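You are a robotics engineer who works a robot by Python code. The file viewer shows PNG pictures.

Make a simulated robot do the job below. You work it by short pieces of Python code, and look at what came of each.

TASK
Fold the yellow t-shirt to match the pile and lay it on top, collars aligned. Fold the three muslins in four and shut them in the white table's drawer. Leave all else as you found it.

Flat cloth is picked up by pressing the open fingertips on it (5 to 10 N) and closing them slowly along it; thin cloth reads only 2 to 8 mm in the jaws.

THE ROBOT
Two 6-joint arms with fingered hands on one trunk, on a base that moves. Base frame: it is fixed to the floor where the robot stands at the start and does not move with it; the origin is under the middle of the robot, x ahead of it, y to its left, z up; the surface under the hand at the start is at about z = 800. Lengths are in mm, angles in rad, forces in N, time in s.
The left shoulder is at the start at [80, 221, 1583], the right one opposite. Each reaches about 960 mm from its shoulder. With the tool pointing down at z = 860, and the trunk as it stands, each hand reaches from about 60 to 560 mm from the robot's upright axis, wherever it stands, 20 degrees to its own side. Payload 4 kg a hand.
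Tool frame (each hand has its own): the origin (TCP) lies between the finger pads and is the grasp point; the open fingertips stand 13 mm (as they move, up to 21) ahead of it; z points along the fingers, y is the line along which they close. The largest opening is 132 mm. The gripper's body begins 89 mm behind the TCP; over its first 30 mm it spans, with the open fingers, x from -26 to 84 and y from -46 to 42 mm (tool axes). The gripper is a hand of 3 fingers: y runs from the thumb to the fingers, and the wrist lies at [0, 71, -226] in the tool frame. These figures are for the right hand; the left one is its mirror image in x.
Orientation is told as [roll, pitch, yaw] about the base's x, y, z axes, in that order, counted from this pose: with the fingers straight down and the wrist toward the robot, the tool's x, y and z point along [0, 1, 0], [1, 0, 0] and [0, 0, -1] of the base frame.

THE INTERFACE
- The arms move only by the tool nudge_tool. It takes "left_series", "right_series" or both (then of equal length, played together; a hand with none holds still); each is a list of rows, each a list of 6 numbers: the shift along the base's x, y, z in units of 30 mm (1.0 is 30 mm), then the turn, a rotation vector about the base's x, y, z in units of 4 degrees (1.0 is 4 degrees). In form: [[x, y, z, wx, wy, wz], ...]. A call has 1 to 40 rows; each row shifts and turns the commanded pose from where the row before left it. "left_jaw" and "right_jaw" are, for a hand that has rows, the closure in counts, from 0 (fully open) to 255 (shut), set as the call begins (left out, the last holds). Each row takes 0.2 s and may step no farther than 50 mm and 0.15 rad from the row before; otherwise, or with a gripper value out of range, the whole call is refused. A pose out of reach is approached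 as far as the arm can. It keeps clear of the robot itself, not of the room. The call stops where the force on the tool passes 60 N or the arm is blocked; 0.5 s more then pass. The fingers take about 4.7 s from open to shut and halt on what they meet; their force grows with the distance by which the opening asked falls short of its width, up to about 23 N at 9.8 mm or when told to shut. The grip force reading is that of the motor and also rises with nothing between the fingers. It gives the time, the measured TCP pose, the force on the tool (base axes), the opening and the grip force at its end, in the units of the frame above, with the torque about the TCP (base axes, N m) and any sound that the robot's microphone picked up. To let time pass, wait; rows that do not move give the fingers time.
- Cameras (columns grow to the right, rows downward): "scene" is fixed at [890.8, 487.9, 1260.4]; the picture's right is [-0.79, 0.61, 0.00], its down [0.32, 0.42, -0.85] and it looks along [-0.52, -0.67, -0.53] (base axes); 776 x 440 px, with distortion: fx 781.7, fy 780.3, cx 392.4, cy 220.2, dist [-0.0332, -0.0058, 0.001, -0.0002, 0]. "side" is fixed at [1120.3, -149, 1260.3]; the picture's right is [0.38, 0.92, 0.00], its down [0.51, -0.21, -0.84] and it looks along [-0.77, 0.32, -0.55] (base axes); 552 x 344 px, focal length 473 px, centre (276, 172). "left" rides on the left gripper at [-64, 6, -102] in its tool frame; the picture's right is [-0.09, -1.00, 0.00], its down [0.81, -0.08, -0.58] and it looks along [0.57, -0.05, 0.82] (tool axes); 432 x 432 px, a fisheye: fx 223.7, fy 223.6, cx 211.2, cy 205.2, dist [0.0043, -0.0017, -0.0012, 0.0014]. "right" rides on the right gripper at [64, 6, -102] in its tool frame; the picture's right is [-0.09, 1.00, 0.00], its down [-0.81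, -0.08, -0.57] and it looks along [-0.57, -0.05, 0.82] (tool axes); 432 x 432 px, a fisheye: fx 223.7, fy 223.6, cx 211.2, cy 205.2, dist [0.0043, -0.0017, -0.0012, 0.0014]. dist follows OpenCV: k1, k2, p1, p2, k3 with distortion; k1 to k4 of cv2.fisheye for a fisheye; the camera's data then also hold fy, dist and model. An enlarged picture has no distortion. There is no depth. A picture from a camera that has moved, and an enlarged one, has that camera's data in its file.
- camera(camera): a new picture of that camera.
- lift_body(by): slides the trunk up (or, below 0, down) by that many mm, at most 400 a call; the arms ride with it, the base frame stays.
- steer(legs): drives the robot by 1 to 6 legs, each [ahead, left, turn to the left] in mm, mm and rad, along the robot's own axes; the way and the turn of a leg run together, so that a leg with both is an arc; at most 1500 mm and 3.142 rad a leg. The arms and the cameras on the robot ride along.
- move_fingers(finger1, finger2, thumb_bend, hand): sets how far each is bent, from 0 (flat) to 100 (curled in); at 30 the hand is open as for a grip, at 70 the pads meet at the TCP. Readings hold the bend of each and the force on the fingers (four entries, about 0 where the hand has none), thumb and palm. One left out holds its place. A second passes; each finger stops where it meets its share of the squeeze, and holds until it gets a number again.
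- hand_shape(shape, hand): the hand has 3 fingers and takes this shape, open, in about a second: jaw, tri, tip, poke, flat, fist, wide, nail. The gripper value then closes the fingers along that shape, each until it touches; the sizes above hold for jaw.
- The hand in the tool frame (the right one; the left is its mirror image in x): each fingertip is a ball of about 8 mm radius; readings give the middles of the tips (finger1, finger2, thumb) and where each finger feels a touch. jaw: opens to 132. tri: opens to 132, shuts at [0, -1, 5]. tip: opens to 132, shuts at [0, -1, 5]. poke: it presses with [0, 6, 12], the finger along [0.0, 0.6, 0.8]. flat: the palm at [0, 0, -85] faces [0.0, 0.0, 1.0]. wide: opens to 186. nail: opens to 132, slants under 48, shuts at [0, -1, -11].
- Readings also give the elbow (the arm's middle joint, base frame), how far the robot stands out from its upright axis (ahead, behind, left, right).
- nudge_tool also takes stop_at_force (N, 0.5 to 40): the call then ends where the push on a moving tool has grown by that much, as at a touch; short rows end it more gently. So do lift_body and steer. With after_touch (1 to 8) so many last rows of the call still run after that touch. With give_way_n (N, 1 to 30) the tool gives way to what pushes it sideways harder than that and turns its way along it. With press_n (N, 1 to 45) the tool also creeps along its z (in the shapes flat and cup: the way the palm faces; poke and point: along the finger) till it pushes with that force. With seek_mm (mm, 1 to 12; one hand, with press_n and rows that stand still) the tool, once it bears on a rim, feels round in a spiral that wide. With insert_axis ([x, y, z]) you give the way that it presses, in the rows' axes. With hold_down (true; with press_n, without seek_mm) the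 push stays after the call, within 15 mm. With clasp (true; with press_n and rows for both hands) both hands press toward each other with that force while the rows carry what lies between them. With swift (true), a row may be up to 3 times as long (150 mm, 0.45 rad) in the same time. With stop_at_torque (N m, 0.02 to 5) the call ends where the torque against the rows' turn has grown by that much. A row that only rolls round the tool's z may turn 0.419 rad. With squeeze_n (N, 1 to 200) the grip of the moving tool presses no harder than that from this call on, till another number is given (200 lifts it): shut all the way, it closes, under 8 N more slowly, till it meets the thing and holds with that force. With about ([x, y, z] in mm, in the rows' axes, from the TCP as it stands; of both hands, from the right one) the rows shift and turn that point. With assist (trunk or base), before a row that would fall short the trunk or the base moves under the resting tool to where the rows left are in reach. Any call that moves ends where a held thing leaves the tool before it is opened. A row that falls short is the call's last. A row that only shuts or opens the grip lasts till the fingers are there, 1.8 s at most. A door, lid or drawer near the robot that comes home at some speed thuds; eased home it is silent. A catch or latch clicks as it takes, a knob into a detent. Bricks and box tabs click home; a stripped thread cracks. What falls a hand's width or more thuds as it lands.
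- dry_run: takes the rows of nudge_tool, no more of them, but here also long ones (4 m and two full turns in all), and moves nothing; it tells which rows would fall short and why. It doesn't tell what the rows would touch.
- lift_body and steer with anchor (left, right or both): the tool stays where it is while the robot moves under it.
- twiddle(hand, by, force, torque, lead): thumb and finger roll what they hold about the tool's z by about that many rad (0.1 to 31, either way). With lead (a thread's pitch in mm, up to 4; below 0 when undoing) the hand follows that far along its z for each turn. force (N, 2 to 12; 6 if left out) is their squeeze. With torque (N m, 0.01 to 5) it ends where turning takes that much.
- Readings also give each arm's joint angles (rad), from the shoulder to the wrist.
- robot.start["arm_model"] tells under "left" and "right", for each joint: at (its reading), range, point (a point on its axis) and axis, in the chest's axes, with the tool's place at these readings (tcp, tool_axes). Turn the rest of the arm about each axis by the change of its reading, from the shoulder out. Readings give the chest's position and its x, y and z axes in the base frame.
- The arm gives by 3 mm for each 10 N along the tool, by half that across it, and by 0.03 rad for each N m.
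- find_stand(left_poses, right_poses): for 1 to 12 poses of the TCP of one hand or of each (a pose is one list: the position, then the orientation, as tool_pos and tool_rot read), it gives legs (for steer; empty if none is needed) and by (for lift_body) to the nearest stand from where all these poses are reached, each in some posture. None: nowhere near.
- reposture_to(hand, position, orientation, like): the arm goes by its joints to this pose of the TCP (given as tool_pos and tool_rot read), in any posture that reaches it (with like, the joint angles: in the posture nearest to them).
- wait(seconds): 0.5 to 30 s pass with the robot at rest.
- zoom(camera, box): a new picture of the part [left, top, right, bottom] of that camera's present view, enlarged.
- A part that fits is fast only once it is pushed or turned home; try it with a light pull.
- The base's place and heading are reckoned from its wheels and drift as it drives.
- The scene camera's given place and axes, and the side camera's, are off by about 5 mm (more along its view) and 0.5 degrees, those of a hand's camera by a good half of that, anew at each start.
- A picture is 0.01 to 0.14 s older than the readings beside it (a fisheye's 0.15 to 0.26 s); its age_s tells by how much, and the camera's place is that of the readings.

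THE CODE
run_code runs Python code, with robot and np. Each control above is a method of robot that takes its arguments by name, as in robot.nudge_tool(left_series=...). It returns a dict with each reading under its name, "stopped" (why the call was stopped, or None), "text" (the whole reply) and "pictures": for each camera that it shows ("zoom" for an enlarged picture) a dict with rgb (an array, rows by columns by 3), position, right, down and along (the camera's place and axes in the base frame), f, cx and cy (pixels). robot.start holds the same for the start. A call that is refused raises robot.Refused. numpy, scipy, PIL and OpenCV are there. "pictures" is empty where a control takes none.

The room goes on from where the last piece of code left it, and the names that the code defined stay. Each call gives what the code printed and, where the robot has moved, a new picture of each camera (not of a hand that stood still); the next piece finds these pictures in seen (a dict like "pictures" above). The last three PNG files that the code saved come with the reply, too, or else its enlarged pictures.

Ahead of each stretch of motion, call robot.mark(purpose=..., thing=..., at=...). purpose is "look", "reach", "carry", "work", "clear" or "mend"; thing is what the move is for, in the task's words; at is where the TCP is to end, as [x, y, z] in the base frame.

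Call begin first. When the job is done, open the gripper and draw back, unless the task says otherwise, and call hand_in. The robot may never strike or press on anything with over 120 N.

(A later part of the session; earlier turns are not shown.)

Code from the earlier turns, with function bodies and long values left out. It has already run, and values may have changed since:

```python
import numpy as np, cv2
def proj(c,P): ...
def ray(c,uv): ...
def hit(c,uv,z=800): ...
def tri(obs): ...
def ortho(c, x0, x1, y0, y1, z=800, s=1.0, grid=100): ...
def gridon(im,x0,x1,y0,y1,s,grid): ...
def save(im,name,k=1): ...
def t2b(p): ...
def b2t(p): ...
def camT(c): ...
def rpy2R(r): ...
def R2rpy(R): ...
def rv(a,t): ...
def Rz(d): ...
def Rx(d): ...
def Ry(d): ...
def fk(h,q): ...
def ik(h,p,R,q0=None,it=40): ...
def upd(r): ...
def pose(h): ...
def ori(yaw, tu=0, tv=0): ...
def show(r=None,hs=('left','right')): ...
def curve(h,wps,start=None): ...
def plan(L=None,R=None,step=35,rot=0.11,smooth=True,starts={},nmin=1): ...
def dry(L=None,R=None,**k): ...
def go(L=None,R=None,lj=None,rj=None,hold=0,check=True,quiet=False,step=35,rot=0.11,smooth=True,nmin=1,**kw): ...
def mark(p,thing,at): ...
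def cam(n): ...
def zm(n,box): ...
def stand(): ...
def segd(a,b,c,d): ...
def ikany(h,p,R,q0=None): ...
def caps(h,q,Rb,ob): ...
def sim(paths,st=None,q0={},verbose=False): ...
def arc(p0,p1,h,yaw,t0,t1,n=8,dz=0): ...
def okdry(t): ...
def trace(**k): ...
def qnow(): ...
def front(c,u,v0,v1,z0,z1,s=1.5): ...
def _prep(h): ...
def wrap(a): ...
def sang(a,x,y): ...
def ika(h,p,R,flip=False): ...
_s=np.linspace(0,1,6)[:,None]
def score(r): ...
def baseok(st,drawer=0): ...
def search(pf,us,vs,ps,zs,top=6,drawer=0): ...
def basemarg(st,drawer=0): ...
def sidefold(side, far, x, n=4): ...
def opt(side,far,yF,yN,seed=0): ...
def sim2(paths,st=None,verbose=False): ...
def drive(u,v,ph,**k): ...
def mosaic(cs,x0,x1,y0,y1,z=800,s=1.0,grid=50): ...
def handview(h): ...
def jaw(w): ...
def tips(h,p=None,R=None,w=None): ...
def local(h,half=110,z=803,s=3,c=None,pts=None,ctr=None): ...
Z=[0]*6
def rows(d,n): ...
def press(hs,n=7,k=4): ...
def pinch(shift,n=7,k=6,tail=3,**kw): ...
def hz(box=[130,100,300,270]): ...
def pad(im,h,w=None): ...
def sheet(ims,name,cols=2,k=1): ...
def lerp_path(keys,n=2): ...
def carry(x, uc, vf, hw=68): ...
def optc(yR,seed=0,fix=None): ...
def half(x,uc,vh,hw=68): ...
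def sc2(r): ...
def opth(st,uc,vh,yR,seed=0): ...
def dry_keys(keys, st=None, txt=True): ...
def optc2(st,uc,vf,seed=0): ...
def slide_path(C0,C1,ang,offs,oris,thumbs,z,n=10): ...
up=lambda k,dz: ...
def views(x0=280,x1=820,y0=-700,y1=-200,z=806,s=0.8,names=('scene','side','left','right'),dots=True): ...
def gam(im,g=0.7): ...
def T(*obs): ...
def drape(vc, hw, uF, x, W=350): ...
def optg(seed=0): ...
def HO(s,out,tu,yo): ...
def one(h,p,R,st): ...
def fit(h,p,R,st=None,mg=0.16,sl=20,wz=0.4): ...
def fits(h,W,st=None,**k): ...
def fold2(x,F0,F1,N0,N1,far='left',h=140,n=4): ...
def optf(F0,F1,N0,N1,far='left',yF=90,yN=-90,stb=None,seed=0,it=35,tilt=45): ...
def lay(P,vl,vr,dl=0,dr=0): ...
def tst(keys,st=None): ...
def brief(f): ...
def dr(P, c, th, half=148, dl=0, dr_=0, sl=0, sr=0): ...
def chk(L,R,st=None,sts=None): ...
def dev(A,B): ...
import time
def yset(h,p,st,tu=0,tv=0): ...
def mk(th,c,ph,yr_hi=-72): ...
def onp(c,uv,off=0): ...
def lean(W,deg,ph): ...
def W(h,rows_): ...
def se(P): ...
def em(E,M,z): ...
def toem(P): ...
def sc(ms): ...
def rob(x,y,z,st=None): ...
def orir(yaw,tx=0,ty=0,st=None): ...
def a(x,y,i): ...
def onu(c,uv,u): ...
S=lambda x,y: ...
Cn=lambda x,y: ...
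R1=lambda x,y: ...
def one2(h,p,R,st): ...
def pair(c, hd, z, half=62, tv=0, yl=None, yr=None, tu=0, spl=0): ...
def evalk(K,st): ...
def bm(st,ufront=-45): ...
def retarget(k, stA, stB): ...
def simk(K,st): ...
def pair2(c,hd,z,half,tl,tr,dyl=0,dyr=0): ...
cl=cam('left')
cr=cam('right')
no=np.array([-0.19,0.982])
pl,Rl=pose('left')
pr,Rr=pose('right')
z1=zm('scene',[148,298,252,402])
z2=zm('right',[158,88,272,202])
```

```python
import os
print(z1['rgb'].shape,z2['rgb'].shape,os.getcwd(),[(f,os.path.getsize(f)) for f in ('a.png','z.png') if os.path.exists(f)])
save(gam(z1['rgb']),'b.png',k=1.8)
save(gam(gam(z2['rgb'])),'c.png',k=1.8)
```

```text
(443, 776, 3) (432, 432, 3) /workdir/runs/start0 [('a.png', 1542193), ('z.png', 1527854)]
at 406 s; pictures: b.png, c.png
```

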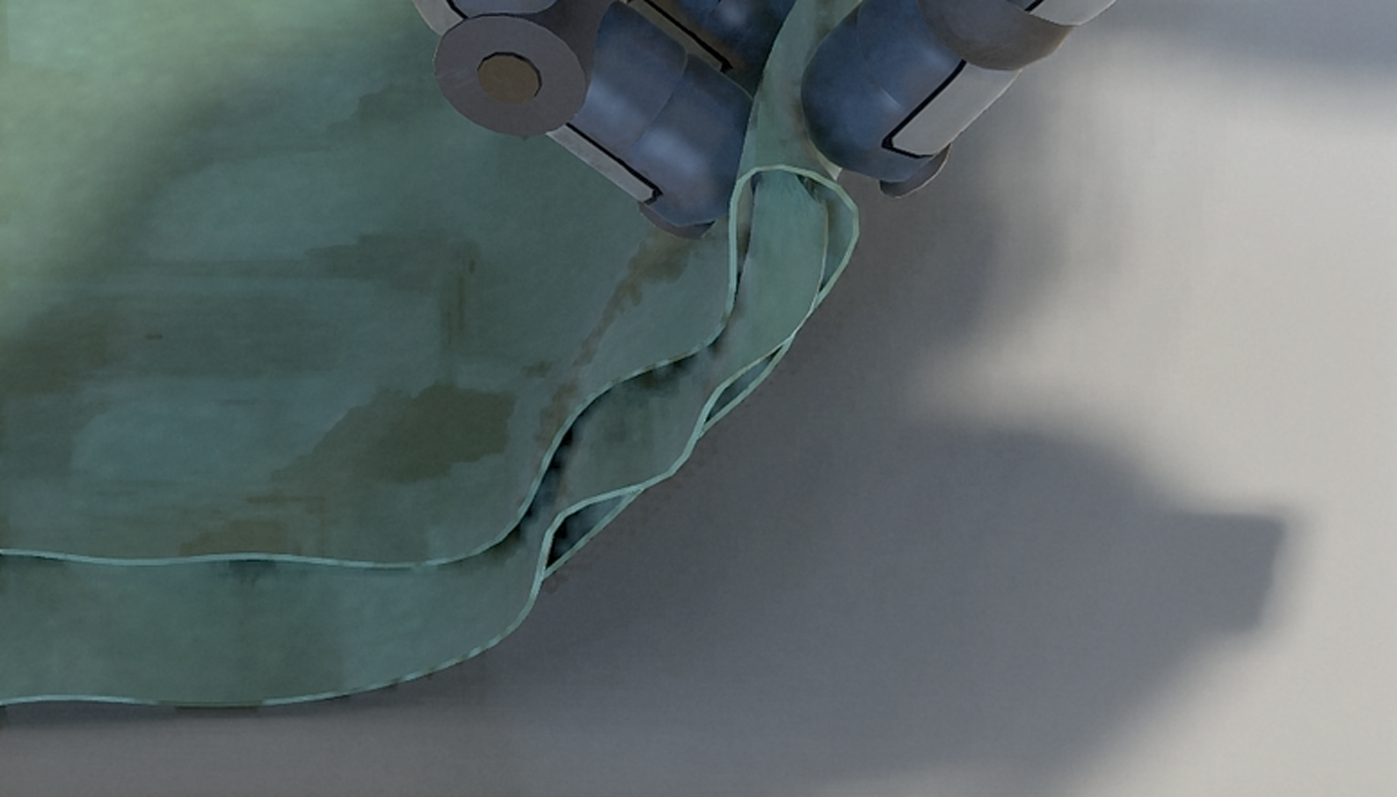

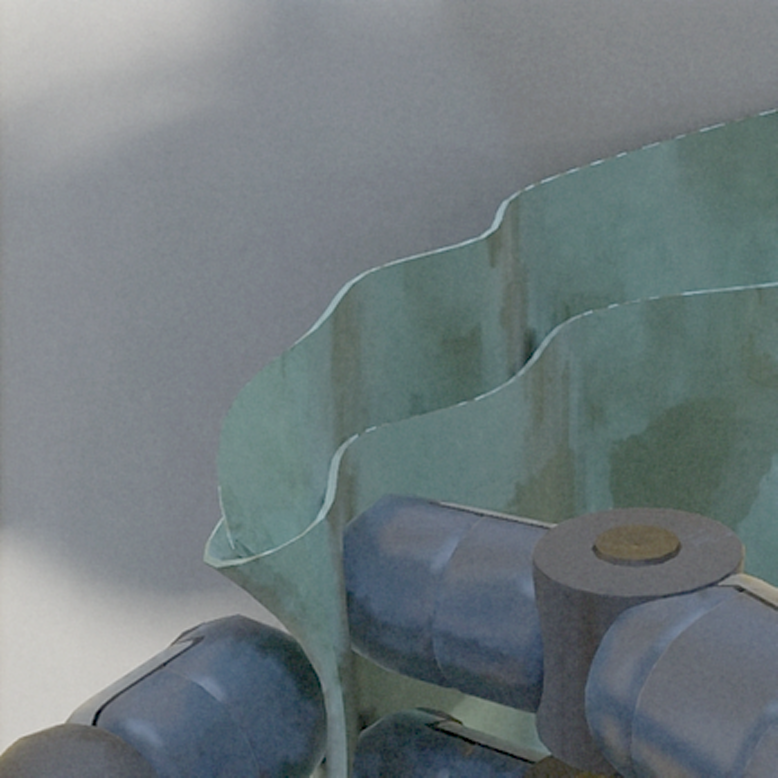

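```python
def P2(c,hd,z,tl,tr,half=62,dyl=0,dyr=0,dz=0):
    a_,b_=pair2(c,hd,z,half,tl,tr,dyl,dyr)
    return (np.array(a_[0])-[0,0,dz/2],a_[1]),(np.array(b_[0])+[0,0,dz/2],b_[1])
pl,pr=pose('left')[0],pose('right')[0]; hf=np.linalg.norm((pr-pl)[:2])/2; print(hf)
K=[P2((475,-462),11,935,(-8,8),(-3,2),hf),P2((440,-440),9,1008,(-14,8),(-8,0),hf+1),P2((290,-330),4,1012,(-16,6),(-10,-2),hf+1),P2((135,-235),0,975,(-14,6),(-8,-4),hf+1)]
L2,R2,r=chk([k_[0] for k_ in K],[k_[1] for k_ in K]); print(r,dev([k_[0] for k_ in K],L2),dev([k_[1] for k_ in K],R2))
print(dry(L2,R2)['text'][:200])
```

```text
61.908904852210064
  fit l [  72. -235.  975.] [19.  0. -2.]
  fit r [ 502. -430. 1008.] [  1.  -4. -10.]
{'slack': 47, 'marg': 0.13, 'gap': -30, 'body': 10, 'vmin': -576, 'zlow': 930} [0, 0, 0, 19] [2, 11, 2, 0]
16 rows; left hand would fall short: row 1, 4 (row 1: the arm would meet the other arm; short by 11.0 mm and 0.017 rad; another posture of the arm reaches the last pose; with assist the robot looks for a place from which the rows are in reach)
left fingertips at the last pose, as now bent (base frame): [[206.0, -131.0, 974.0], [186.0, -142.0, 968.0], [205.0, -150.0, 969.0]]
right fingertips at the last pose, as now bent (base frame): [[312.0, -65.0, 972.0], [293.0, -78.0, 968.0], [292.0, -58.0, 973.0]]
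left hand would fall short: row 1, 4 (row 1: the arm would meet the other arm; short by 11.0 mm and 0.017 rad; another posture of the arm reaches the last pose; with assist the robot looks for a place
at 406 s; pictures: scene, side
```

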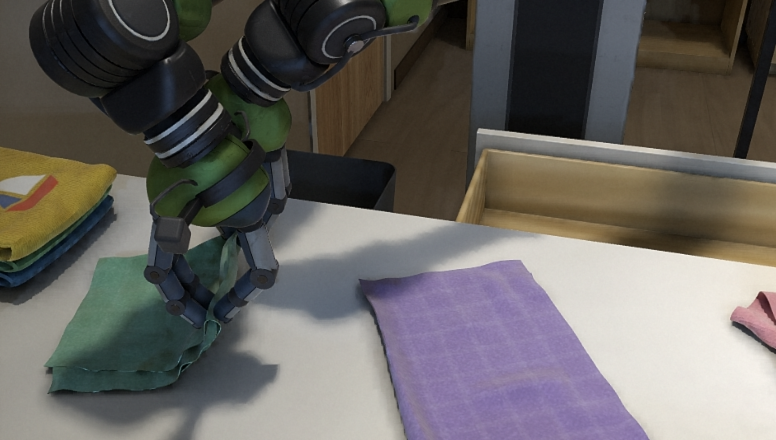

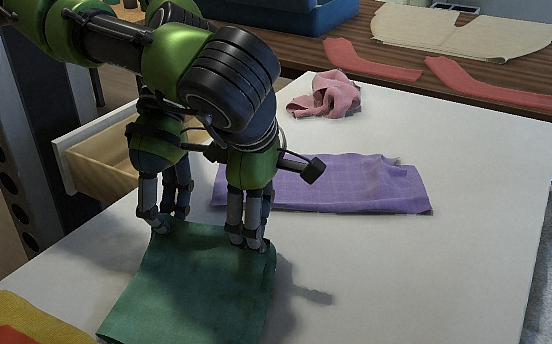

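```python
def optpair(c,hd,z,half,x0,st,w=(1,1,1,1,0.4,0.4),gap=-2,mg=0.14,seed=0,it=14,dz=0,xs=None):
    # x: tl(2),tr(2),dyl,dyr
    rng=np.random.default_rng(seed); x0=np.array(x0,float); w=np.array(w)
    def f(x):
        kk=P2(c,hd,z,x[0:2],x[2:4],half,x[4],x[5],dz)
        ms=evalk([kk],st).min(0); g=simk([kk],st)['gap']
        return (w*(x-x0)**2).sum()/400+60*max(0,mg-ms[0])+0.3*max(0,18-ms[1])+0.3*max(0,8-ms[2])+0.3*max(0,gap-g)
    mu=x0.copy() if xs is None else np.array(xs,float); sg=np.ones(6)*8; best=(f(mu),mu)
    if best[0]==0: return P2(c,hd,z,mu[0:2],mu[2:4],half,mu[4],mu[5],dz),mu,0
    for i in range(it):
        X=mu+sg*rng.standard_normal((36,6)); F=np.array([f(x) for x in X]); o=np.argsort(F)[:7]
        if F[o[0]]<best[0]: best=(F[o[0]],X[o[0]])
        sg=0.6*sg+0.4*np.sqrt(((X[o]-mu)**2).mean(0)); mu=X[o].mean(0)
    x=best[1]; return P2(c,hd,z,x[0:2],x[2:4],half,x[4],x[5],dz),x,best[0]
def optpath(keys,half,st,**kw):
    K=[];xs=None
    for c,hd,z,x0 in keys:
        kk,x,fv=optpair(c,hd,z,half,x0,st,**kw); K.append(kk)
        print(c,hd,z,np.round(x),round(fv,2),evalk([kk],st).min(0).round(2),simk([kk],st)['gap'])
    return K
st=stand(); t0=time.time()
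keys=[((470,-455),6,935,(0,6,0,4,0,0)),((430,-420),-3,1010,(-5,3,-5,0,0,0)),((300,-300),-8,1012,(-5,0,-5,0,0,0)),((165,-245),-3,1000,(-5,0,-5,0,0,0)),((110,-245),0,920,(0,0,0,0,0,0)),((100,-255),0,850,(0,0,0,0,0,0)),((100,-190),0,815,(0,4,0,4,0,0)),((100,-110),0,745,(0,12,0,12,0,0)),((100,-45),0,684,(0,24,0,24,0,0))]
K=optpath(keys,hf+1,st); print(time.time()-t0)
```

```text
(470, -455) 6 935 [-3. 11.  2.  4.  2.  0.] 0.11 [  0.14  78.59 134.94] -2
(430, -420) -3 1010 [-10.   5.  -4.  -3.   3.  -5.] 0.13 [1.4000e-01 1.7640e+02 1.2622e+02] 1
(300, -300) -8 1012 [-8.  0. -1.  1.  2.  0.] 0.07 [1.5000e-01 2.8926e+02 1.0496e+02] -2
(165, -245) -3 1000 [ -6. -11.   2.   1.  -6.   4.] 0.52 [1.4000e-01 3.5862e+02 9.6040e+01] 3
(110, -245) 0 920 [-4.  0.  3. -2. -3.  2.] 0.09 [1.9000e-01 3.3561e+02 8.9200e+01] -2
(100, -255) 0 850 [-4.  2.  4.  0. -3.  1.] 0.1 [1.6000e-01 2.8397e+02 8.9400e+01] -1
(100, -190) 0 815 [-4.  4.  4.  5.  2. -1.] 0.07 [1.900e-01 2.341e+02 9.373e+01] -2
(100, -110) 0 745 [-3. 12.  4. 11.  4. -1.] 0.08 [  0.34 134.16  55.39] -2
(100, -45) 0 684 [-6. 15.  3. 22.  0. -4.] 0.35 [ 0.17 28.35 21.02] 0
7.9985833168029785
at 406 s; pictures: none, as the robot has not moved
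```

```python
def gok(K,**kw):
    L=[k_[0] for k_ in K]; R=[k_[1] for k_ in K]
    plan(L,R); print(sim2(trace()))
    return go(L,R,**kw)
k4,_,_=optpair((125,-240),-2,965,hf+1,(-5,-3,2,0,-3,2),st)
gok(K[:4]+[k4],step=30,hold=2)
cl=cam('left'); cr=cam('right')
sheet([gam(cl['rgb']),gam(cr['rgb'])],'a.png',cols=2,k=2)
```

```text
{'slack': 47, 'marg': 0.11, 'gap': -18, 'body': 23, 'vmin': -572, 'zlow': 930}
DRY: left hand would fall short: row 6 (row 6: the arm would meet the other arm; short by 23.0 mm and 0.052 rad; another posture of the arm reaches the last pose; with assist the robot looks for a place from which the rows are in reach)
left fingertips at the last pose, as now bent (base frame): [[200.0, -140.0, 961.0], [179.0, -152.0, 959.0], [198.0, -160.0, 960.0]]
right fingertips at the last pose, as now bent (base frame): [[308.0, -77.0, 960.0], [288.0, -91.0, 960.0], [288.0, -71.0, 962.0]]
Traceback (most recent call last):
  File "code170", line 7, in <module>
    gok(K[:4]+[k4],step=30,hold=2)
    ~~~^^^^^^^^^^^^^^^^^^^^^^^^^^^
  File "code170", line 5, in gok
    return go(L,R,**kw)
RuntimeError: dry run
at 406 s; pictures: scene, side
```

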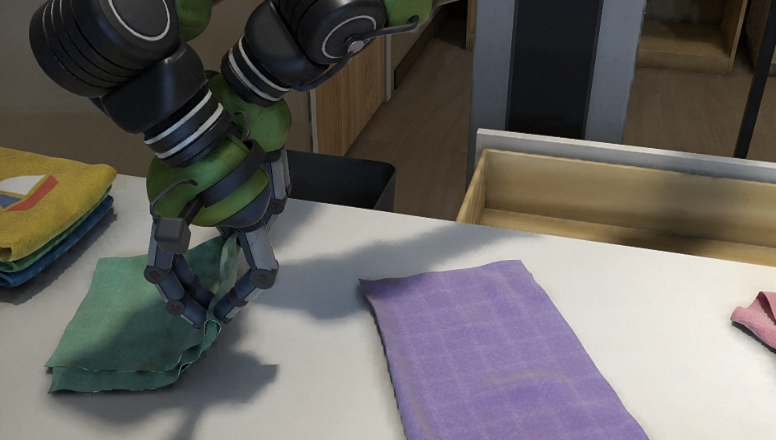

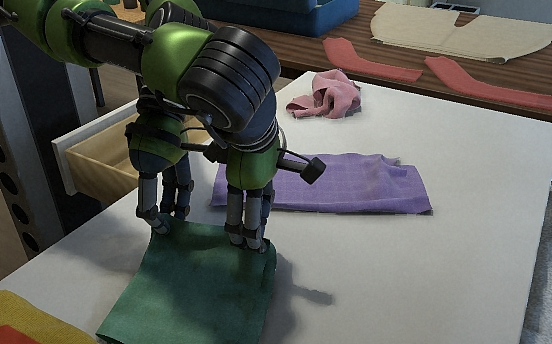

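```python
stH=(st[0],st[1],st[2],1580)
keys=[((410,-405),2,1012,(-4,8,0,0,0,0)),((290,-300),-6,1014,(-4,3,0,0,0,0)),((165,-250),-3,1008,(-4,0,2,0,0,0)),((100,-245),-1,990,(-4,0,3,0,0,0))]
KH=optpath(keys,hf+1,stH,gap=8)
pl,Rl=pose('left'); pr,Rr=pose('right')
dzz=np.array([0,0,1580-st[3]])
Lr=[(np.array(k_[0][0])-dzz,k_[0][1]) for k_ in KH]; Rr_=[(np.array(k_[1][0])-dzz,k_[1][1]) for k_ in KH]
plan(Lr,Rr_); print(sim2(trace())); print(dry(Lr,Rr_)['text'][:250])
```

```text
(410, -405) 2 1012 [-7.  8.  3. -0.  3.  0.] 0.06 [  0.24  99.6  117.49] 8
(290, -300) -6 1014 [-9.  3.  3. -0.  4. -1.] 0.09 [  0.4  206.67 101.66] 8
(165, -250) -3 1008 [-8.  2.  5. -0. -2.  1.] 0.07 [  0.4  268.22  84.11] 8
(100, -245) -1 990 [-6.  0.  7.  1. -4. -1.] 0.08 [1.6000e-01 2.7994e+02 8.9430e+01] 10
{'slack': 47, 'marg': 0.16, 'gap': -18, 'body': 15, 'vmin': -547, 'zlow': 921}
14 rows; every row is in reach
left fingertips at the last pose, as now bent (base frame): [[184.0, -160.0, 850.0], [163.0, -172.0, 848.0], [182.0, -180.0, 851.0]]
right fingertips at the last pose, as now bent (base frame): [[290.0, -96.0, 849.0], [270.0, -109.0, 852.0], [271.0, -89.0, 852.0]]
every row is in reach
left fingertips at the last pose, as now bent (base frame): [[184.0, -160.0, 850.0], [163.0, -172.0, 848.0], [182.0, -180.0, 851.0]]
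right fingertips at the last pose, as now bent (base frame): [[290.0, -96.0, 849.0], [270.0, -1
at 406 s; pictures: scene, side
```

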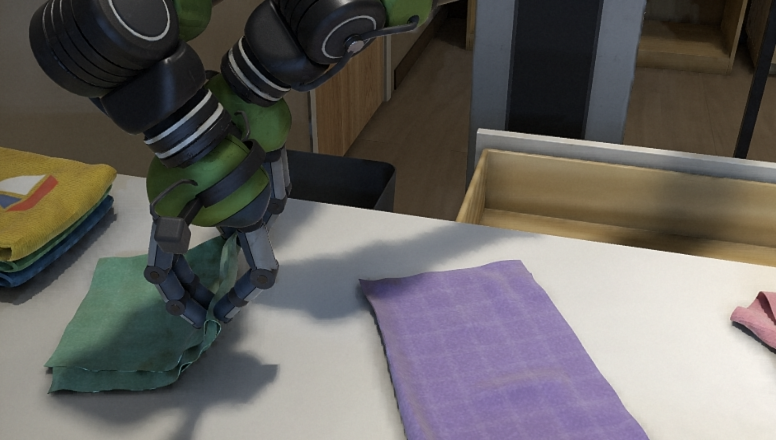

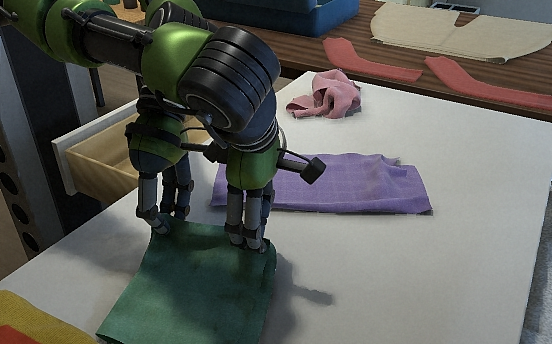

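```python
upd(robot.lift_body(by=135)); show()
gok(KH,step=30,hold=2)
cl=cam('left'); cr=cam('right')
sheet([gam(cl['rgb']),gam(cr['rgb'])],'a.png',cols=2,k=2)
```

```text
l [ 418.8 -468.3  998.1] rpy [ -0.   6. 101.] F [ 1.1  0.8 -0.5] w 0.0 g 22.8 ff [0.0, 0.0, 0.1, 0.0, 0.0]
r [ 540.2 -442.5  998.3] rpy [  0.  -7. -79.] F [-1.3 -0.1 -0.7] w 3.4 g 22.4 ff [0.0, 0.0, 0.0, 0.0, 0.0]
t 408.6 base [ -97. -207.] -2.2 chest z 1579.5 
{'slack': 46, 'marg': 0.16, 'gap': -18, 'body': 15, 'vmin': -547, 'zlow': 1056}
l [  36.4 -243.4  990.3] rpy [-6. -0. 85.] F [2.9 1.1 0.1] w 0.0 g 22.4 ff [0.0, 0.1, 0.0, 0.0, 0.0]
r [ 162.  -246.   990.7] rpy [ -7.  -2. -91.] F [-2.3 -0.2 -1. ] w 3.4 g 23.3 ff [0.0, 0.0, 0.0, 0.0, 0.0]
t 413.2 base [ -97. -207.] -2.2 chest z 1579.6
at 414 s; pictures: scene, right, left, side, a.png
```

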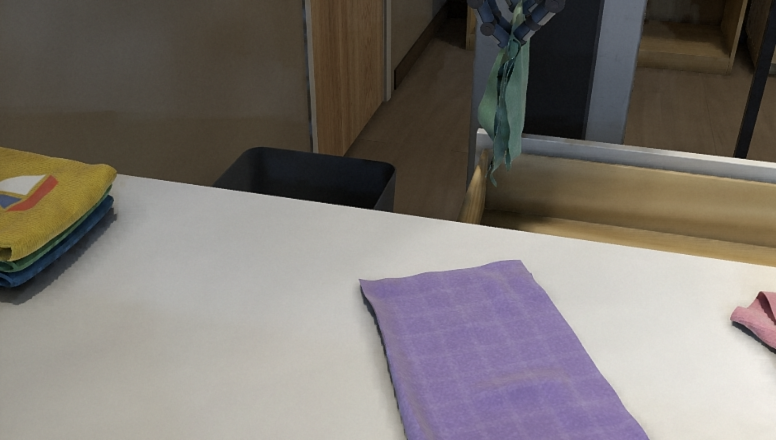

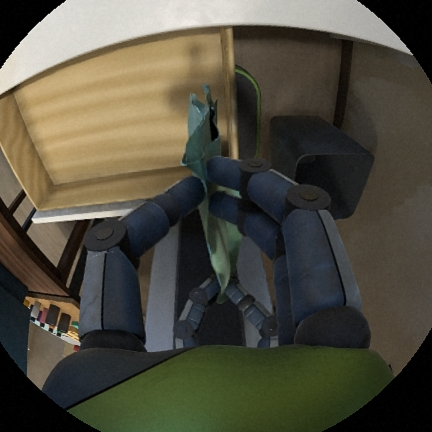

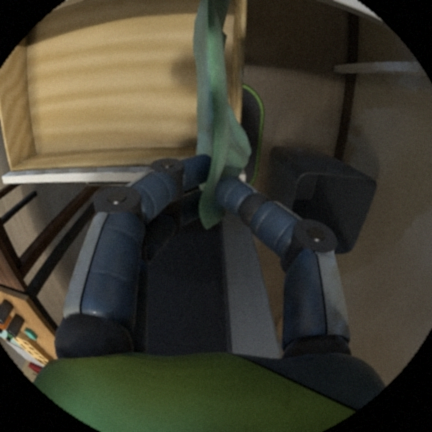

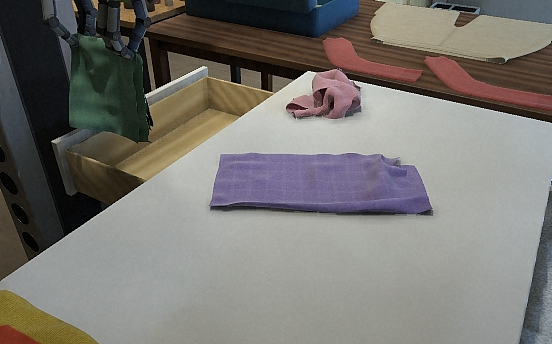

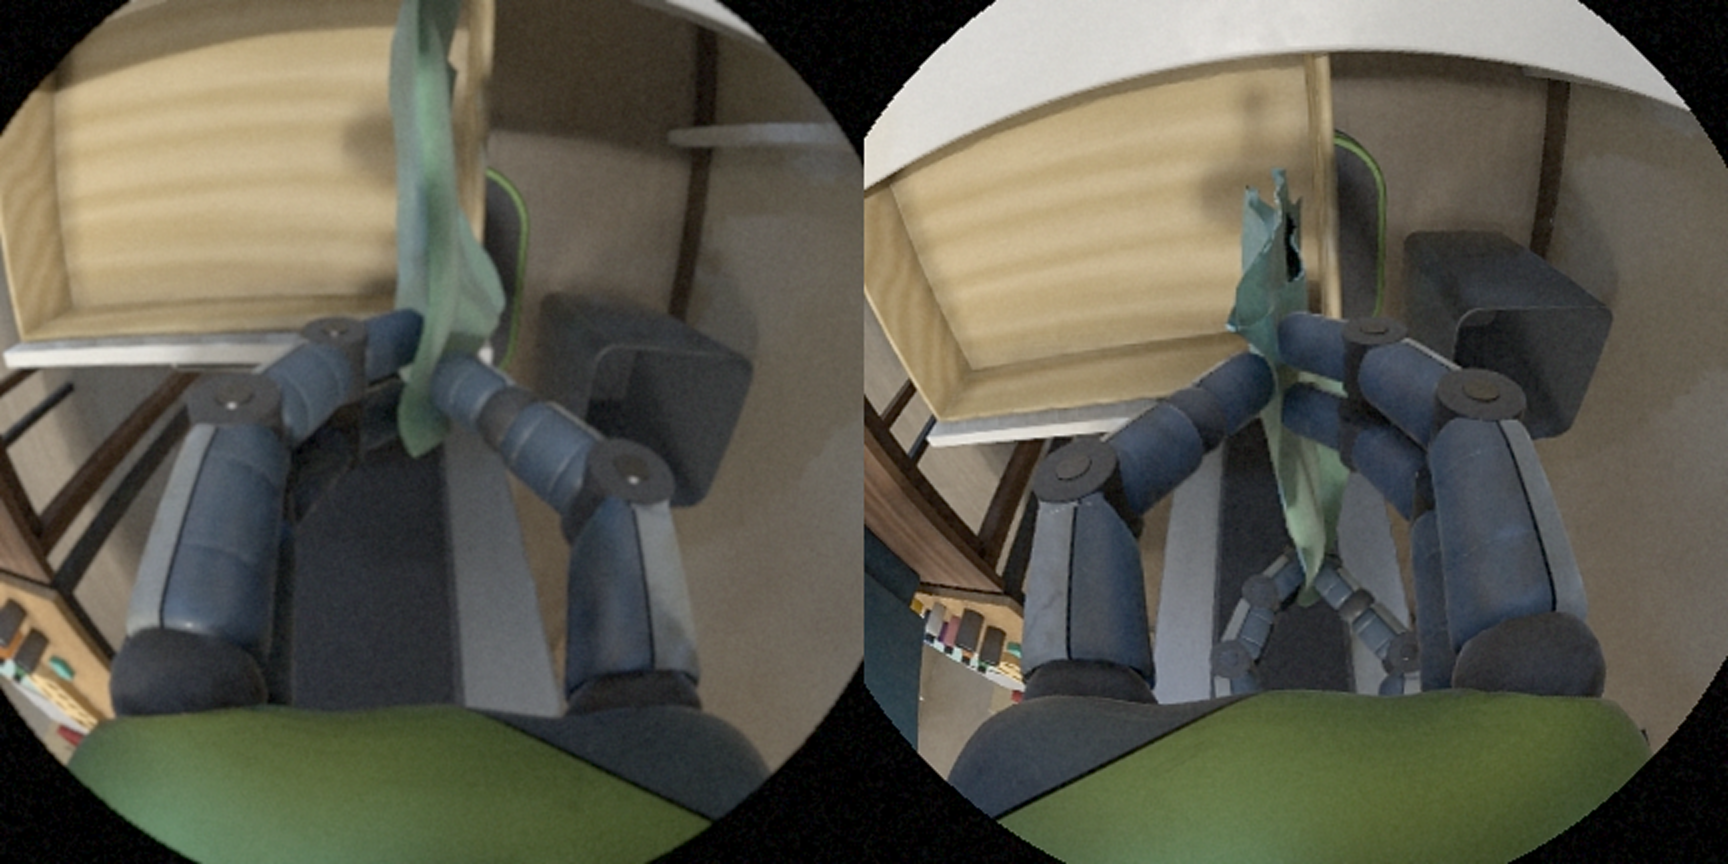

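```python
s1=zm('side',[45,15,185,160]); c1=zm('scene',[440,0,580,210])
sheet([gam(gam(s1['rgb'])),gam(c1['rgb'])],'a.png',cols=2,k=1.4)
sheet([gam(ortho(cr,-120,320,-360,260,z=750,s=1.5,grid=50)),gam(ortho(cl,-120,320,-360,260,z=750,s=1.5,grid=50))],'b.png',cols=2)
print(hit(cr,(150,42),800),hit(cr,(230,26),800),hit(cr,(60,64),800),'floor corner',hit(cr,(54,185),652),hit(cl,(37,153),652))
print(s1['rgb'].shape,c1['rgb'].shape)
```

```text
[ 248.45509464 -192.91487388  800.        ] [ 253.6748889  -287.01667152  800.        ] [259.89184131 -67.30648512 800.        ] floor corner [-11.50796465 193.60982554 652.        ] [ -9.85770876 191.33085492 652.        ]
(344, 552, 3) (443, 776, 3)
at 414 s; pictures: a.png, b.png
```

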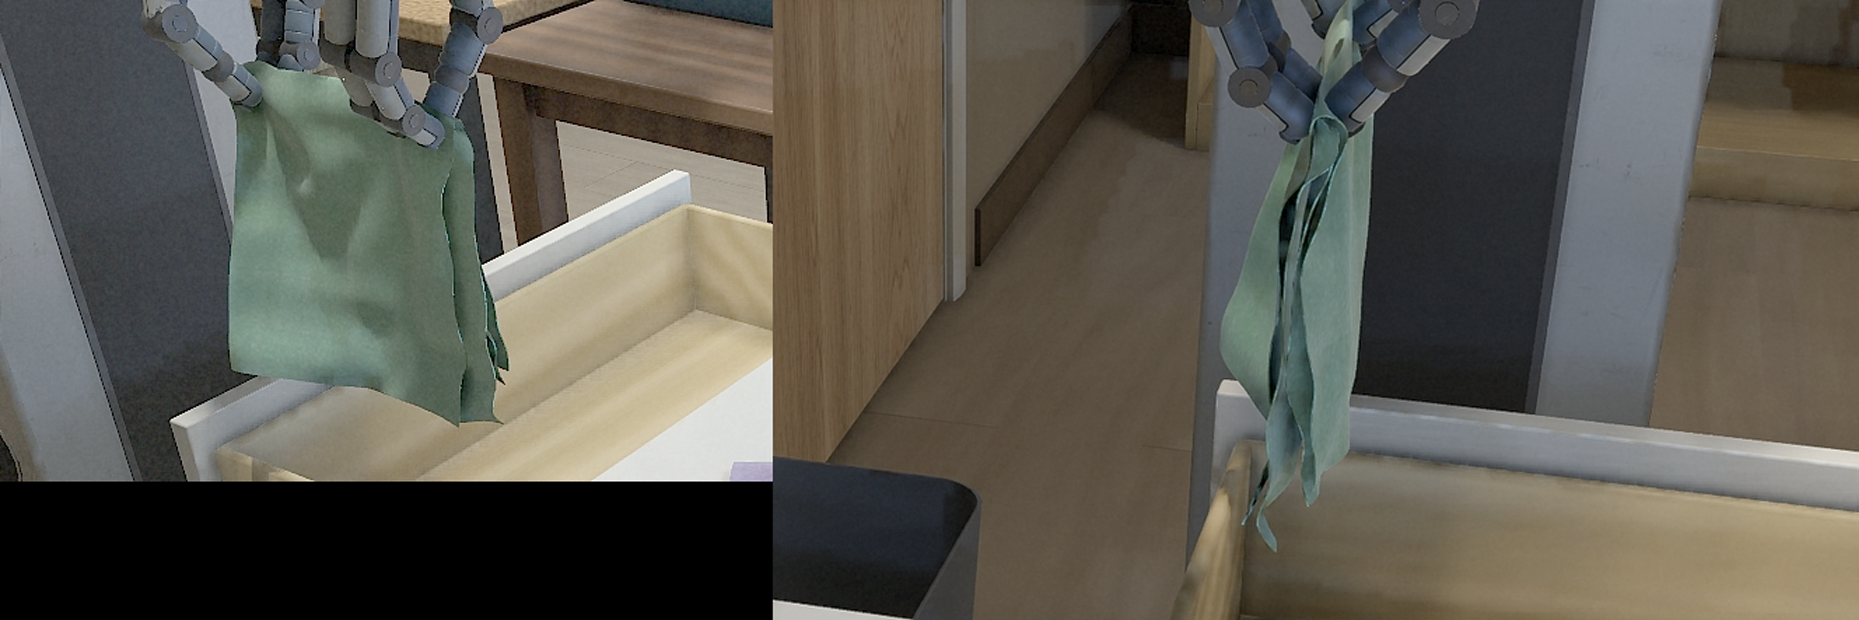

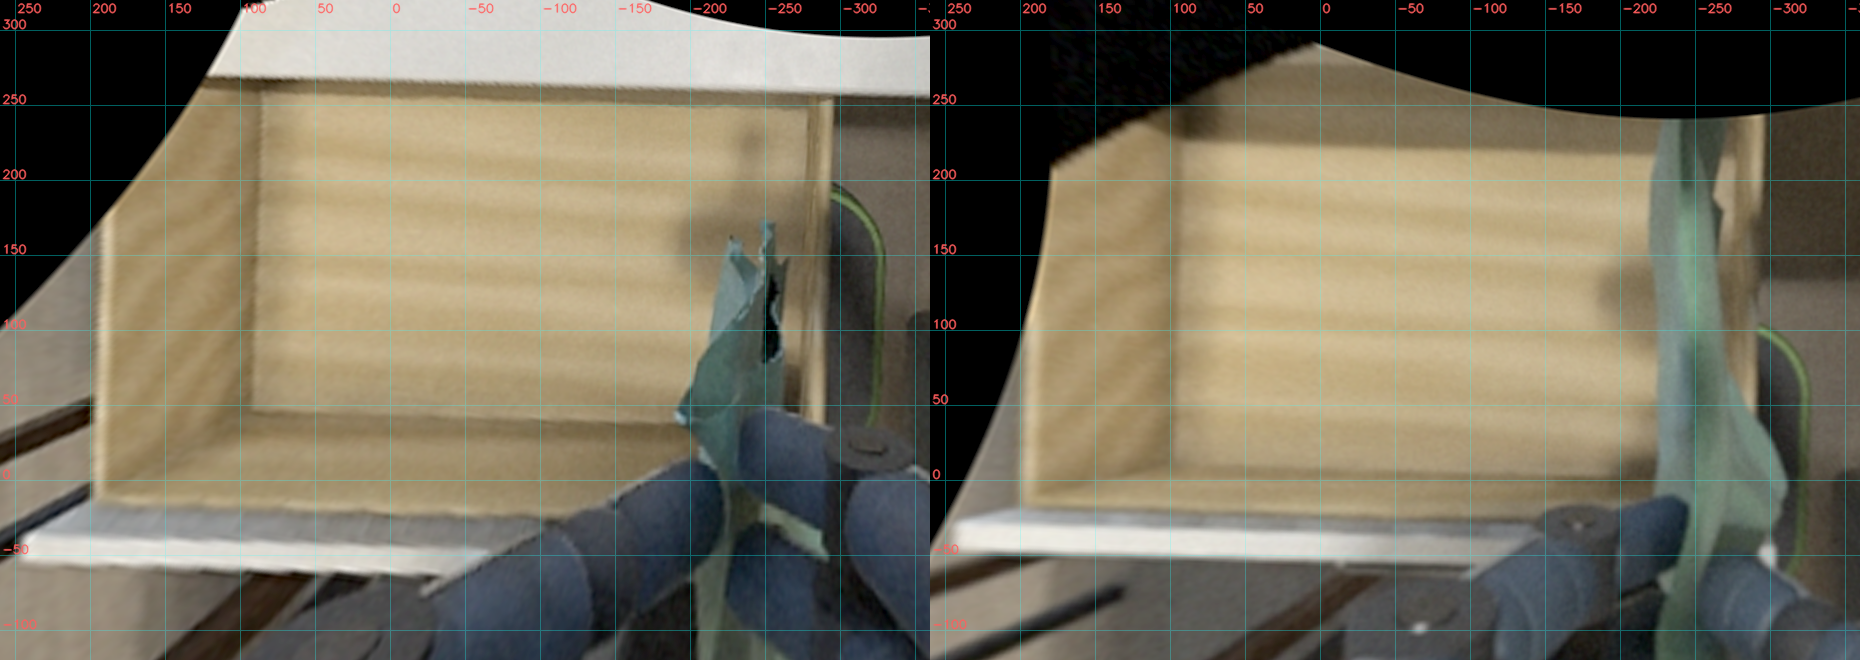

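```python
S=lambda x,y:(s1,(x/1.4,y/1.4)); Cn=lambda x,y:(c1,((x-773)/1.4,y/1.4))
T(S(458,424),Cn(1243,523)); T(S(503,422),Cn(1275,550)); T(S(508,368),Cn(1312,505)); T(S(232,372),Cn(1224,345)); print('finger'); T(S(430,133),Cn(1298,125)); print(tips('right'))
```

```text
[ 183. -255.  812.] [2.1, 2.1]
[ 202. -239.  812.] [1.6, 1.6]
[ 200. -226.  836.] [4.9, 4.9]
[  37. -290.  822.] [1.4, 1.4]
finger
[ 190. -245.  982.] [1.3, 1.3]
[[ 172.95676289 -251.22070208  985.49588637]
 [ 148.71880224 -249.6860484   988.06222644]
 [ 161.5370855  -233.89501104  987.19923549]]
at 414 s; pictures: none, as the robot has not moved
```

```python
st=stand()
kk,x,_=optpair((86,-220),-1,990,hf,(-6,0,4,1,-3,-1),st,gap=4); print(x.round())
gok([kk],step=15)
upd(robot.lift_body(by=-138)); show()
st=stand()
keys=[((85,-245),-1,838,(-6,0,3,0,0,0)),((85,-218),-1,806,(-6,2,3,2,0,0)),((85,-160),-1,790,(-6,6,3,6,0,0)),((85,-105),-1,752,(-6,12,3,12,0,0)),((86,-58),-1,708,(-6,18,2,19,0,0)),((86,-32),-1,684,(-6,22,2,24,0,0))]
KL=optpath(keys,hf,st,gap=-2,w=(1,1,4,1,0.4,0.4))
Lk=[k_[0] for k_ in KL]; Rk=[k_[1] for k_ in KL]; plan(Lk,Rk); print(sim2(trace())); print(dry(Lk,Rk)['text'][:250])
```

```text
[-6.  1.  6. -1. -7. -0.]
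{'slack': 281, 'marg': 0.16, 'gap': 6, 'body': 6, 'vmin': -546, 'zlow': 1056}
l [  24.7 -219.3  990. ] rpy [-6. -0. 83.] F [ 1.1  0.7 -0.5] w 0.0 g 23.0 ff [0.0, 0.1, 0.1, 0.1, 0.1]
r [ 148.5 -221.3  989.8] rpy [ -6.   1. -92.] F [-1.1 -0.7 -0.6] w 3.4 g 23.0 ff [0.1, 0.0, 0.0, 0.1, 0.0]
t 414.7 base [ -97. -207.] -2.2 chest z 1579.6 
l [  24.4 -219.   853. ] rpy [-6. -0. 83.] F [ 1.1  0.6 -0.2] w 0.0 g 23.0 ff [0.0, 0.0, 0.0, 0.0, 0.0]
r [ 148.2 -221.1  852.2] rpy [ -6.   1. -92.] F [-1.4  0.  -0.3] w 3.4 g 22.9 ff [0.1, 0.1, 0.0, 0.0, 0.0]
t 417.1 base [ -97. -207.] -2.2 chest z 1442.0 
(85, -245) -1 838 [-5. -2.  4. -3. -6. -0.] 0.07 [1.5000e-01 2.8209e+02 8.6410e+01] -2
(85, -218) -1 806 [-8.  2.  3.  2. -7. -1.] 0.05 [1.500e-01 2.492e+02 8.229e+01] 2
(85, -160) -1 790 [-6.  4.  2.  6. -2. -1.] 0.01 [1.600e-01 2.116e+02 8.728e+01] -2
(85, -105) -1 752 [-6. 11.  3. 11.  1.  1.] 0.01 [  0.28 145.98  71.59] -1
(86, -58) -1 708 [-9. 11.  2. 17. -2. -3.] 0.18 [ 0.15 75.92 63.12] 1
(86, -32) -1 684 [-8. 12.  3. 23. -5.  1.] 0.28 [ 0.14 23.38 50.24] 3
{'slack': 23, 'marg': 0.13, 'gap': -2, 'body': -55, 'vmin': -553, 'zlow': 742}
9 rows; left hand would fall short: row 6, 7, 8, 9 (row 6: the arm can't take that pose from this posture; short by 6.0 mm and 0.0 rad; another posture of the arm reaches the last pose; with assist the robot looks for a place from which the rows are in reach)
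left fingertips at the last pose, as now bent (base frame): [[46.0, 1.0, 678.0], [26.0, -10.0, 674.0], [44.0, -18.0, 681.0]]
right fingertips at the last pose, as now bent (base frame): [[151.0, 64.0, 681.0], [132.0, 50.0, 681.0], [132.0, 70.0, 676.0]]
left hand would fall short: row 6, 7, 8, 9 (row 6: the arm can't take that pose from this posture; short by 6.0 mm and 0.0 rad; another posture of the arm reaches the last pose; with assist the robot looks for a place from which the rows are in reach
at 418 s; pictures: scene, right, left, side
```

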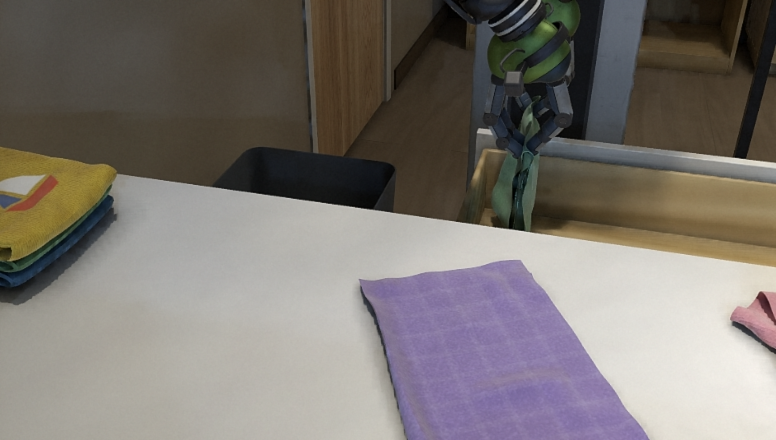

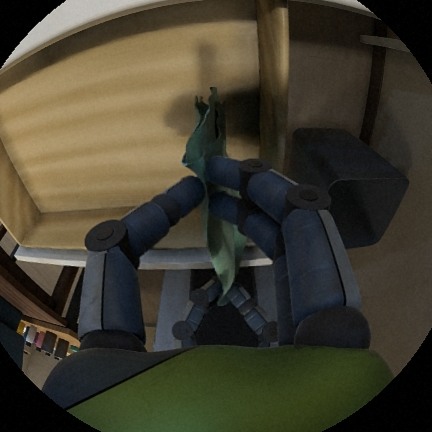

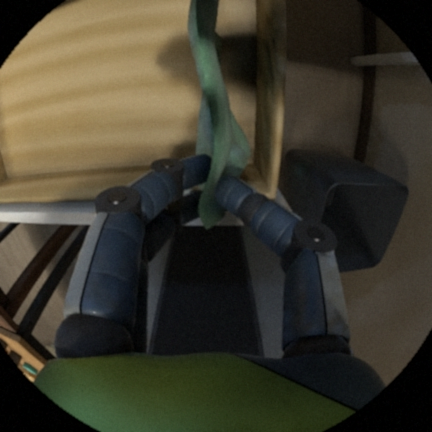

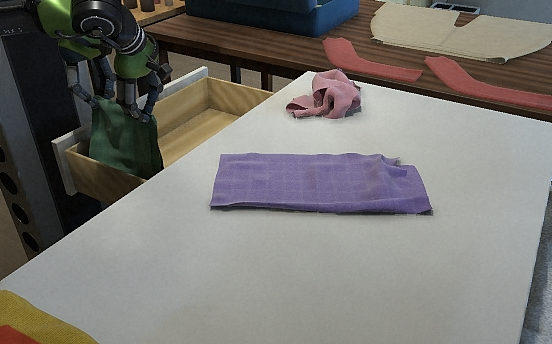

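```python
plan(Lk,Rk); tr=trace(); sim2({'left':tr['left']},None,True)
print([ (j['range']) for j in robot.start['arm_model']['left']['joints']] if 'joints' in robot.start['arm_model']['left'] else robot.start['arm_model']['left'])
print(qnow())
```

```text
l [  24. -219.  853.] [-1.43 -0.61  0.    2.19  0.09 -0.88  2.83] sl 322 m 0.17 el [ -28.  194. 1113.]
l [  23. -244.  840.] [-1.43 -0.52  0.    2.11  0.1  -0.93  2.85] sl 298 m 0.15 el [ -24.  162. 1097.]
l [  23. -228.  814.] [-1.45 -0.58  0.    2.05  0.07 -0.77  2.85] sl 283 m 0.15 el [ -23.  182. 1107.]
l [  23. -196.  799.] [-1.44 -0.67  0.    2.04  0.06 -0.63  2.87] sl 279 m 0.13 el [ -26.  213. 1124.]
l [  23. -157.  789.] [-1.39 -0.77  0.    2.03  0.11 -0.48  2.84] sl 278 m 0.16 el [ -40.  243. 1147.]
l [  23. -124.  768.] [-1.22 -0.85  0.    1.96  0.58 -0.32  2.3 ] sl 256 m 0.3 el [ -87.  254. 1166.]
l [ 23. -94. 743.] [ 0.72 -0.85  0.    1.85  0.7  -1.59  0.64] sl 228 m 0.3 el [-208. -150. 1167.]
l [ 24. -67. 718.] [ 1.46 -0.76  0.    1.75  0.2  -1.85  0.03] sl 201 m 0.15 el [ -43. -217. 1145.]
l [ 24. -46. 698.] [ 1.49 -0.68  0.    1.66  0.15 -1.86 -0.03] sl 178 m 0.15 el [ -33. -193. 1127.]
l [ 24. -31. 684.] [ 1.45 -0.61  0.    1.58  0.15 -1.87 -0.03] sl 161 m 0.14 el [ -37. -170. 1113.]
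{'at': [0.04346, 0.39567, 0.0, 0.9142, -0.03124, -2.00503, -0.04643], 'range': [[-1.8675, 1.8675], [-1.15192, 2.16421], [0.0, 0.0], [0.03491, 2.56563], [-2.86234, 2.86234], [-2.00713, 2.00713], [-3.00197, 3.00197]], 'point': [[75.0, 220.9, 104.0], [75.3, 220.9, 0.4], [118.9, 222.7, -103.3], [255.6, 228.6, -330.5], [351.7, 232.8, -395.1], [576.3, 242.6, -454.5], [531.6, 242.6, -508.3]], 'axis': [[-0.003, 0.0, 1.0], [0.0434, -0.9991, 0.0001], [0.0, 0.0, 0.0], [0.0434, -0.9991, 0.0001], [-0.966, -0.0419, 0.2552], [0.0354, -0.9989, -0.0301], [0.6388, -0.0005, 0.7693]], 'slides': [False, False, False, False, False, False, False], 'tcp': [506.8, 242.7, -680.4], 'tool_axes': [[0.0003, 1.0, 0.0004], [1.0, -0.0003, 0.0051], [0.0051, 0.0004, -1.0]]}
{'left': array([-1.405, -0.607,  0.   ,  2.187,  0.105, -0.887,  2.805]), 'right': array([-0.628, -0.384,  0.   ,  2.051,  0.644, -1.326,  2.178])}
at 418 s; pictures: none, as the robot has not moved
```

```python
def one2(h,p,R,st):
    Rb=Rz(st[2]); ob=np.array([st[0],st[1],st[3]])+Rb@[4.7,0,0]
    pl=Rb.T@(np.array(p,float)-ob); Rl=Rb.T@R
    q,over,mg,sh,el,w=ika(h,pl,Rl)
    m=min(mg[0],mg[1],mg[3],mg[4],mg[5],mg[2] if q[3]>1.5 else 9,-q[5]-0.15,(np.hypot(*(w-sh)[:2])-70)/200)
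    pts=np.vstack([(sh+_s*(el-sh))[2:],el+_s*(w-el)])
    bx=np.maximum(np.abs(pts[:,:2]-[-150,0])-[95,125],0)
    return m,720-np.linalg.norm(w-sh),np.linalg.norm(bx,axis=1).min()-58
Kn=[(pose('left'),pose('right'))]+[P2(c,hd,z,x0[:2],x0[2:4],hf) for c,hd,z,x0 in keys]
res=[]
for s_ in [(u0,v0,p,cz) for u0 in (-200,-170,-140,-115,-95) for v0 in (-180,-150,-120,-90,-60) for p in (-15,-8,0,8,15) for cz in (1442,)]:
    b=bm(s_)
    if b[0]<25 or b[1]<35: continue
    m1=evalk(Kn,s_); res.append((round(float(sc(m1)),2),s_,b,m1.min(0).round(2).tolist(),simk(Kn,s_)['gap']))
for r in sorted(res,reverse=True)[:8]: print(r)
print()
for r in sorted([r for r in res if r[1][0]>-120],reverse=True)[:8]: print(r)
```

```text
(0.35, (-170, -150, 15, 1442), (118, 146), [0.42, 68.59, 18.64], -3)
(0.35, (-170, -180, 15, 1442), (88, 147), [0.4, 52.6, 29.36], -3)
(0.35, (-200, -120, 15, 1442), (147, 175), [0.35, 73.88, 6.1], -3)
(0.35, (-200, -120, 8, 1442), (164, 176), [0.37, 57.94, 35.21], -3)
(0.35, (-200, -150, 15, 1442), (117, 176), [0.43, 59.12, 21.34], -3)
(0.35, (-200, -150, 8, 1442), (135, 180), [0.43, 42.86, 29.88], -3)
(0.35, (-200, -180, 15, 1442), (87, 176), [0.46, 43.35, 37.28], -3)
(0.35, (-200, -180, 8, 1442), (105, 184), [0.42, 26.82, 19.34], -3)

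(0.15, (-115, -150, 15, 1442), (118, 91), [0.15, 82.64, 22.22], -3)
(0.09, (-115, -180, 15, 1442), (88, 92), [0.16, 66.3, -5.44], -3)
(0.05, (-95, -150, 15, 1442), (117, 71), [0.05, 86.64, 13.21], -3)
(0.01, (-115, -120, 8, 1442), (164, 92), [0.01, 84.68, 24.48], -3)
(-0.02, (-115, -120, 15, 1442), (148, 91), [0.15, 97.95, -20.3], -3)
(-0.06, (-115, -60, 0, 1442), (161, 90), [-0.06, 98.42, 10.69], -3)
(-0.06, (-115, -90, 8, 1442), (183, 88), [0.02, 99.32, -7.56], -3)
(-0.09, (-95, -120, 8, 1442), (164, 72), [-0.09, 89.47, 24.88], -3)
at 418 s; pictures: none, as the robot has not moved
```

```python
drive(-152,-150,14,anchor='both')
st=stand()
cl=cam('left'); cr=cam('right')
sheet([gam(ortho(cr,-120,320,-360,260,z=750,s=1.5,grid=50)),gam(ortho(cl,-120,320,-360,260,z=750,s=1.5,grid=50))],'b.png',cols=2)
KL=optpath(keys,hf,st,gap=-2,w=(1,1,4,1,0.4,0.4))
Lk=[k_[0] for k_ in KL]; Rk=[k_[1] for k_ in KL]; plan(Lk,Rk); print(sim2(trace())); print(dry(Lk,Rk)['text'][:250])
```

```text
l [  24.3 -219.9  852.1] rpy [-6. -0. 82.] F [ 1.   1.  -0.6] w 0.0 g 23.0 ff [0.0, 0.0, 0.0, 0.0, 0.1]
r [ 148.3 -222.4  852.1] rpy [ -6.   1. -92.] F [-1.5 -0.1 -0.9] w 3.4 g 23.1 ff [0.0, 0.0, 0.0, 0.0, 0.0]
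t 420.8 base [-159. -147.] 14.2 chest z 1442.0 
(85, -245) -1 838 [-6.  0.  3.  0.  0.  0.] 0 [  0.46 239.81  19.58] -1
(85, -218) -1 806 [-6.  2.  3.  2.  0.  0.] 0 [  0.57 228.82  46.04] -1
(85, -160) -1 790 [-6.  6.  3.  6.  0.  0.] 0 [  0.66 237.81  78.95] -1
(85, -105) -1 752 [-6. 12.  3. 12.  0.  0.] 0 [  0.43 184.25  94.92] -1
(86, -58) -1 708 [-7. 19.  2. 18.  1. -0.] 0.01 [  0.33 117.84  70.34] -1
(86, -32) -1 684 [-7. 23.  2. 25.  1.  1.] 0.01 [ 0.34 69.37 37.84] 1
{'slack': 69, 'marg': 0.44, 'gap': -1, 'body': 16, 'vmin': -461, 'zlow': 741}
9 rows; every row is in reach
left fingertips at the last pose, as now bent (base frame): [[45.0, 2.0, 677.0], [26.0, -13.0, 674.0], [44.0, -17.0, 684.0]]
right fingertips at the last pose, as now bent (base frame): [[151.0, 64.0, 682.0], [131.0, 50.0, 682.0], [132.0, 70.0, 676.0]]
every row is in reach
left fingertips at the last pose, as now bent (base frame): [[45.0, 2.0, 677.0], [26.0, -13.0, 674.0], [44.0, -17.0, 684.0]]
right fingertips at the last pose, as now bent (base frame): [[151.0, 64.0, 682.0], [131.0, 50.0, 682.0
at 421 s; pictures: scene, side, b.png
```

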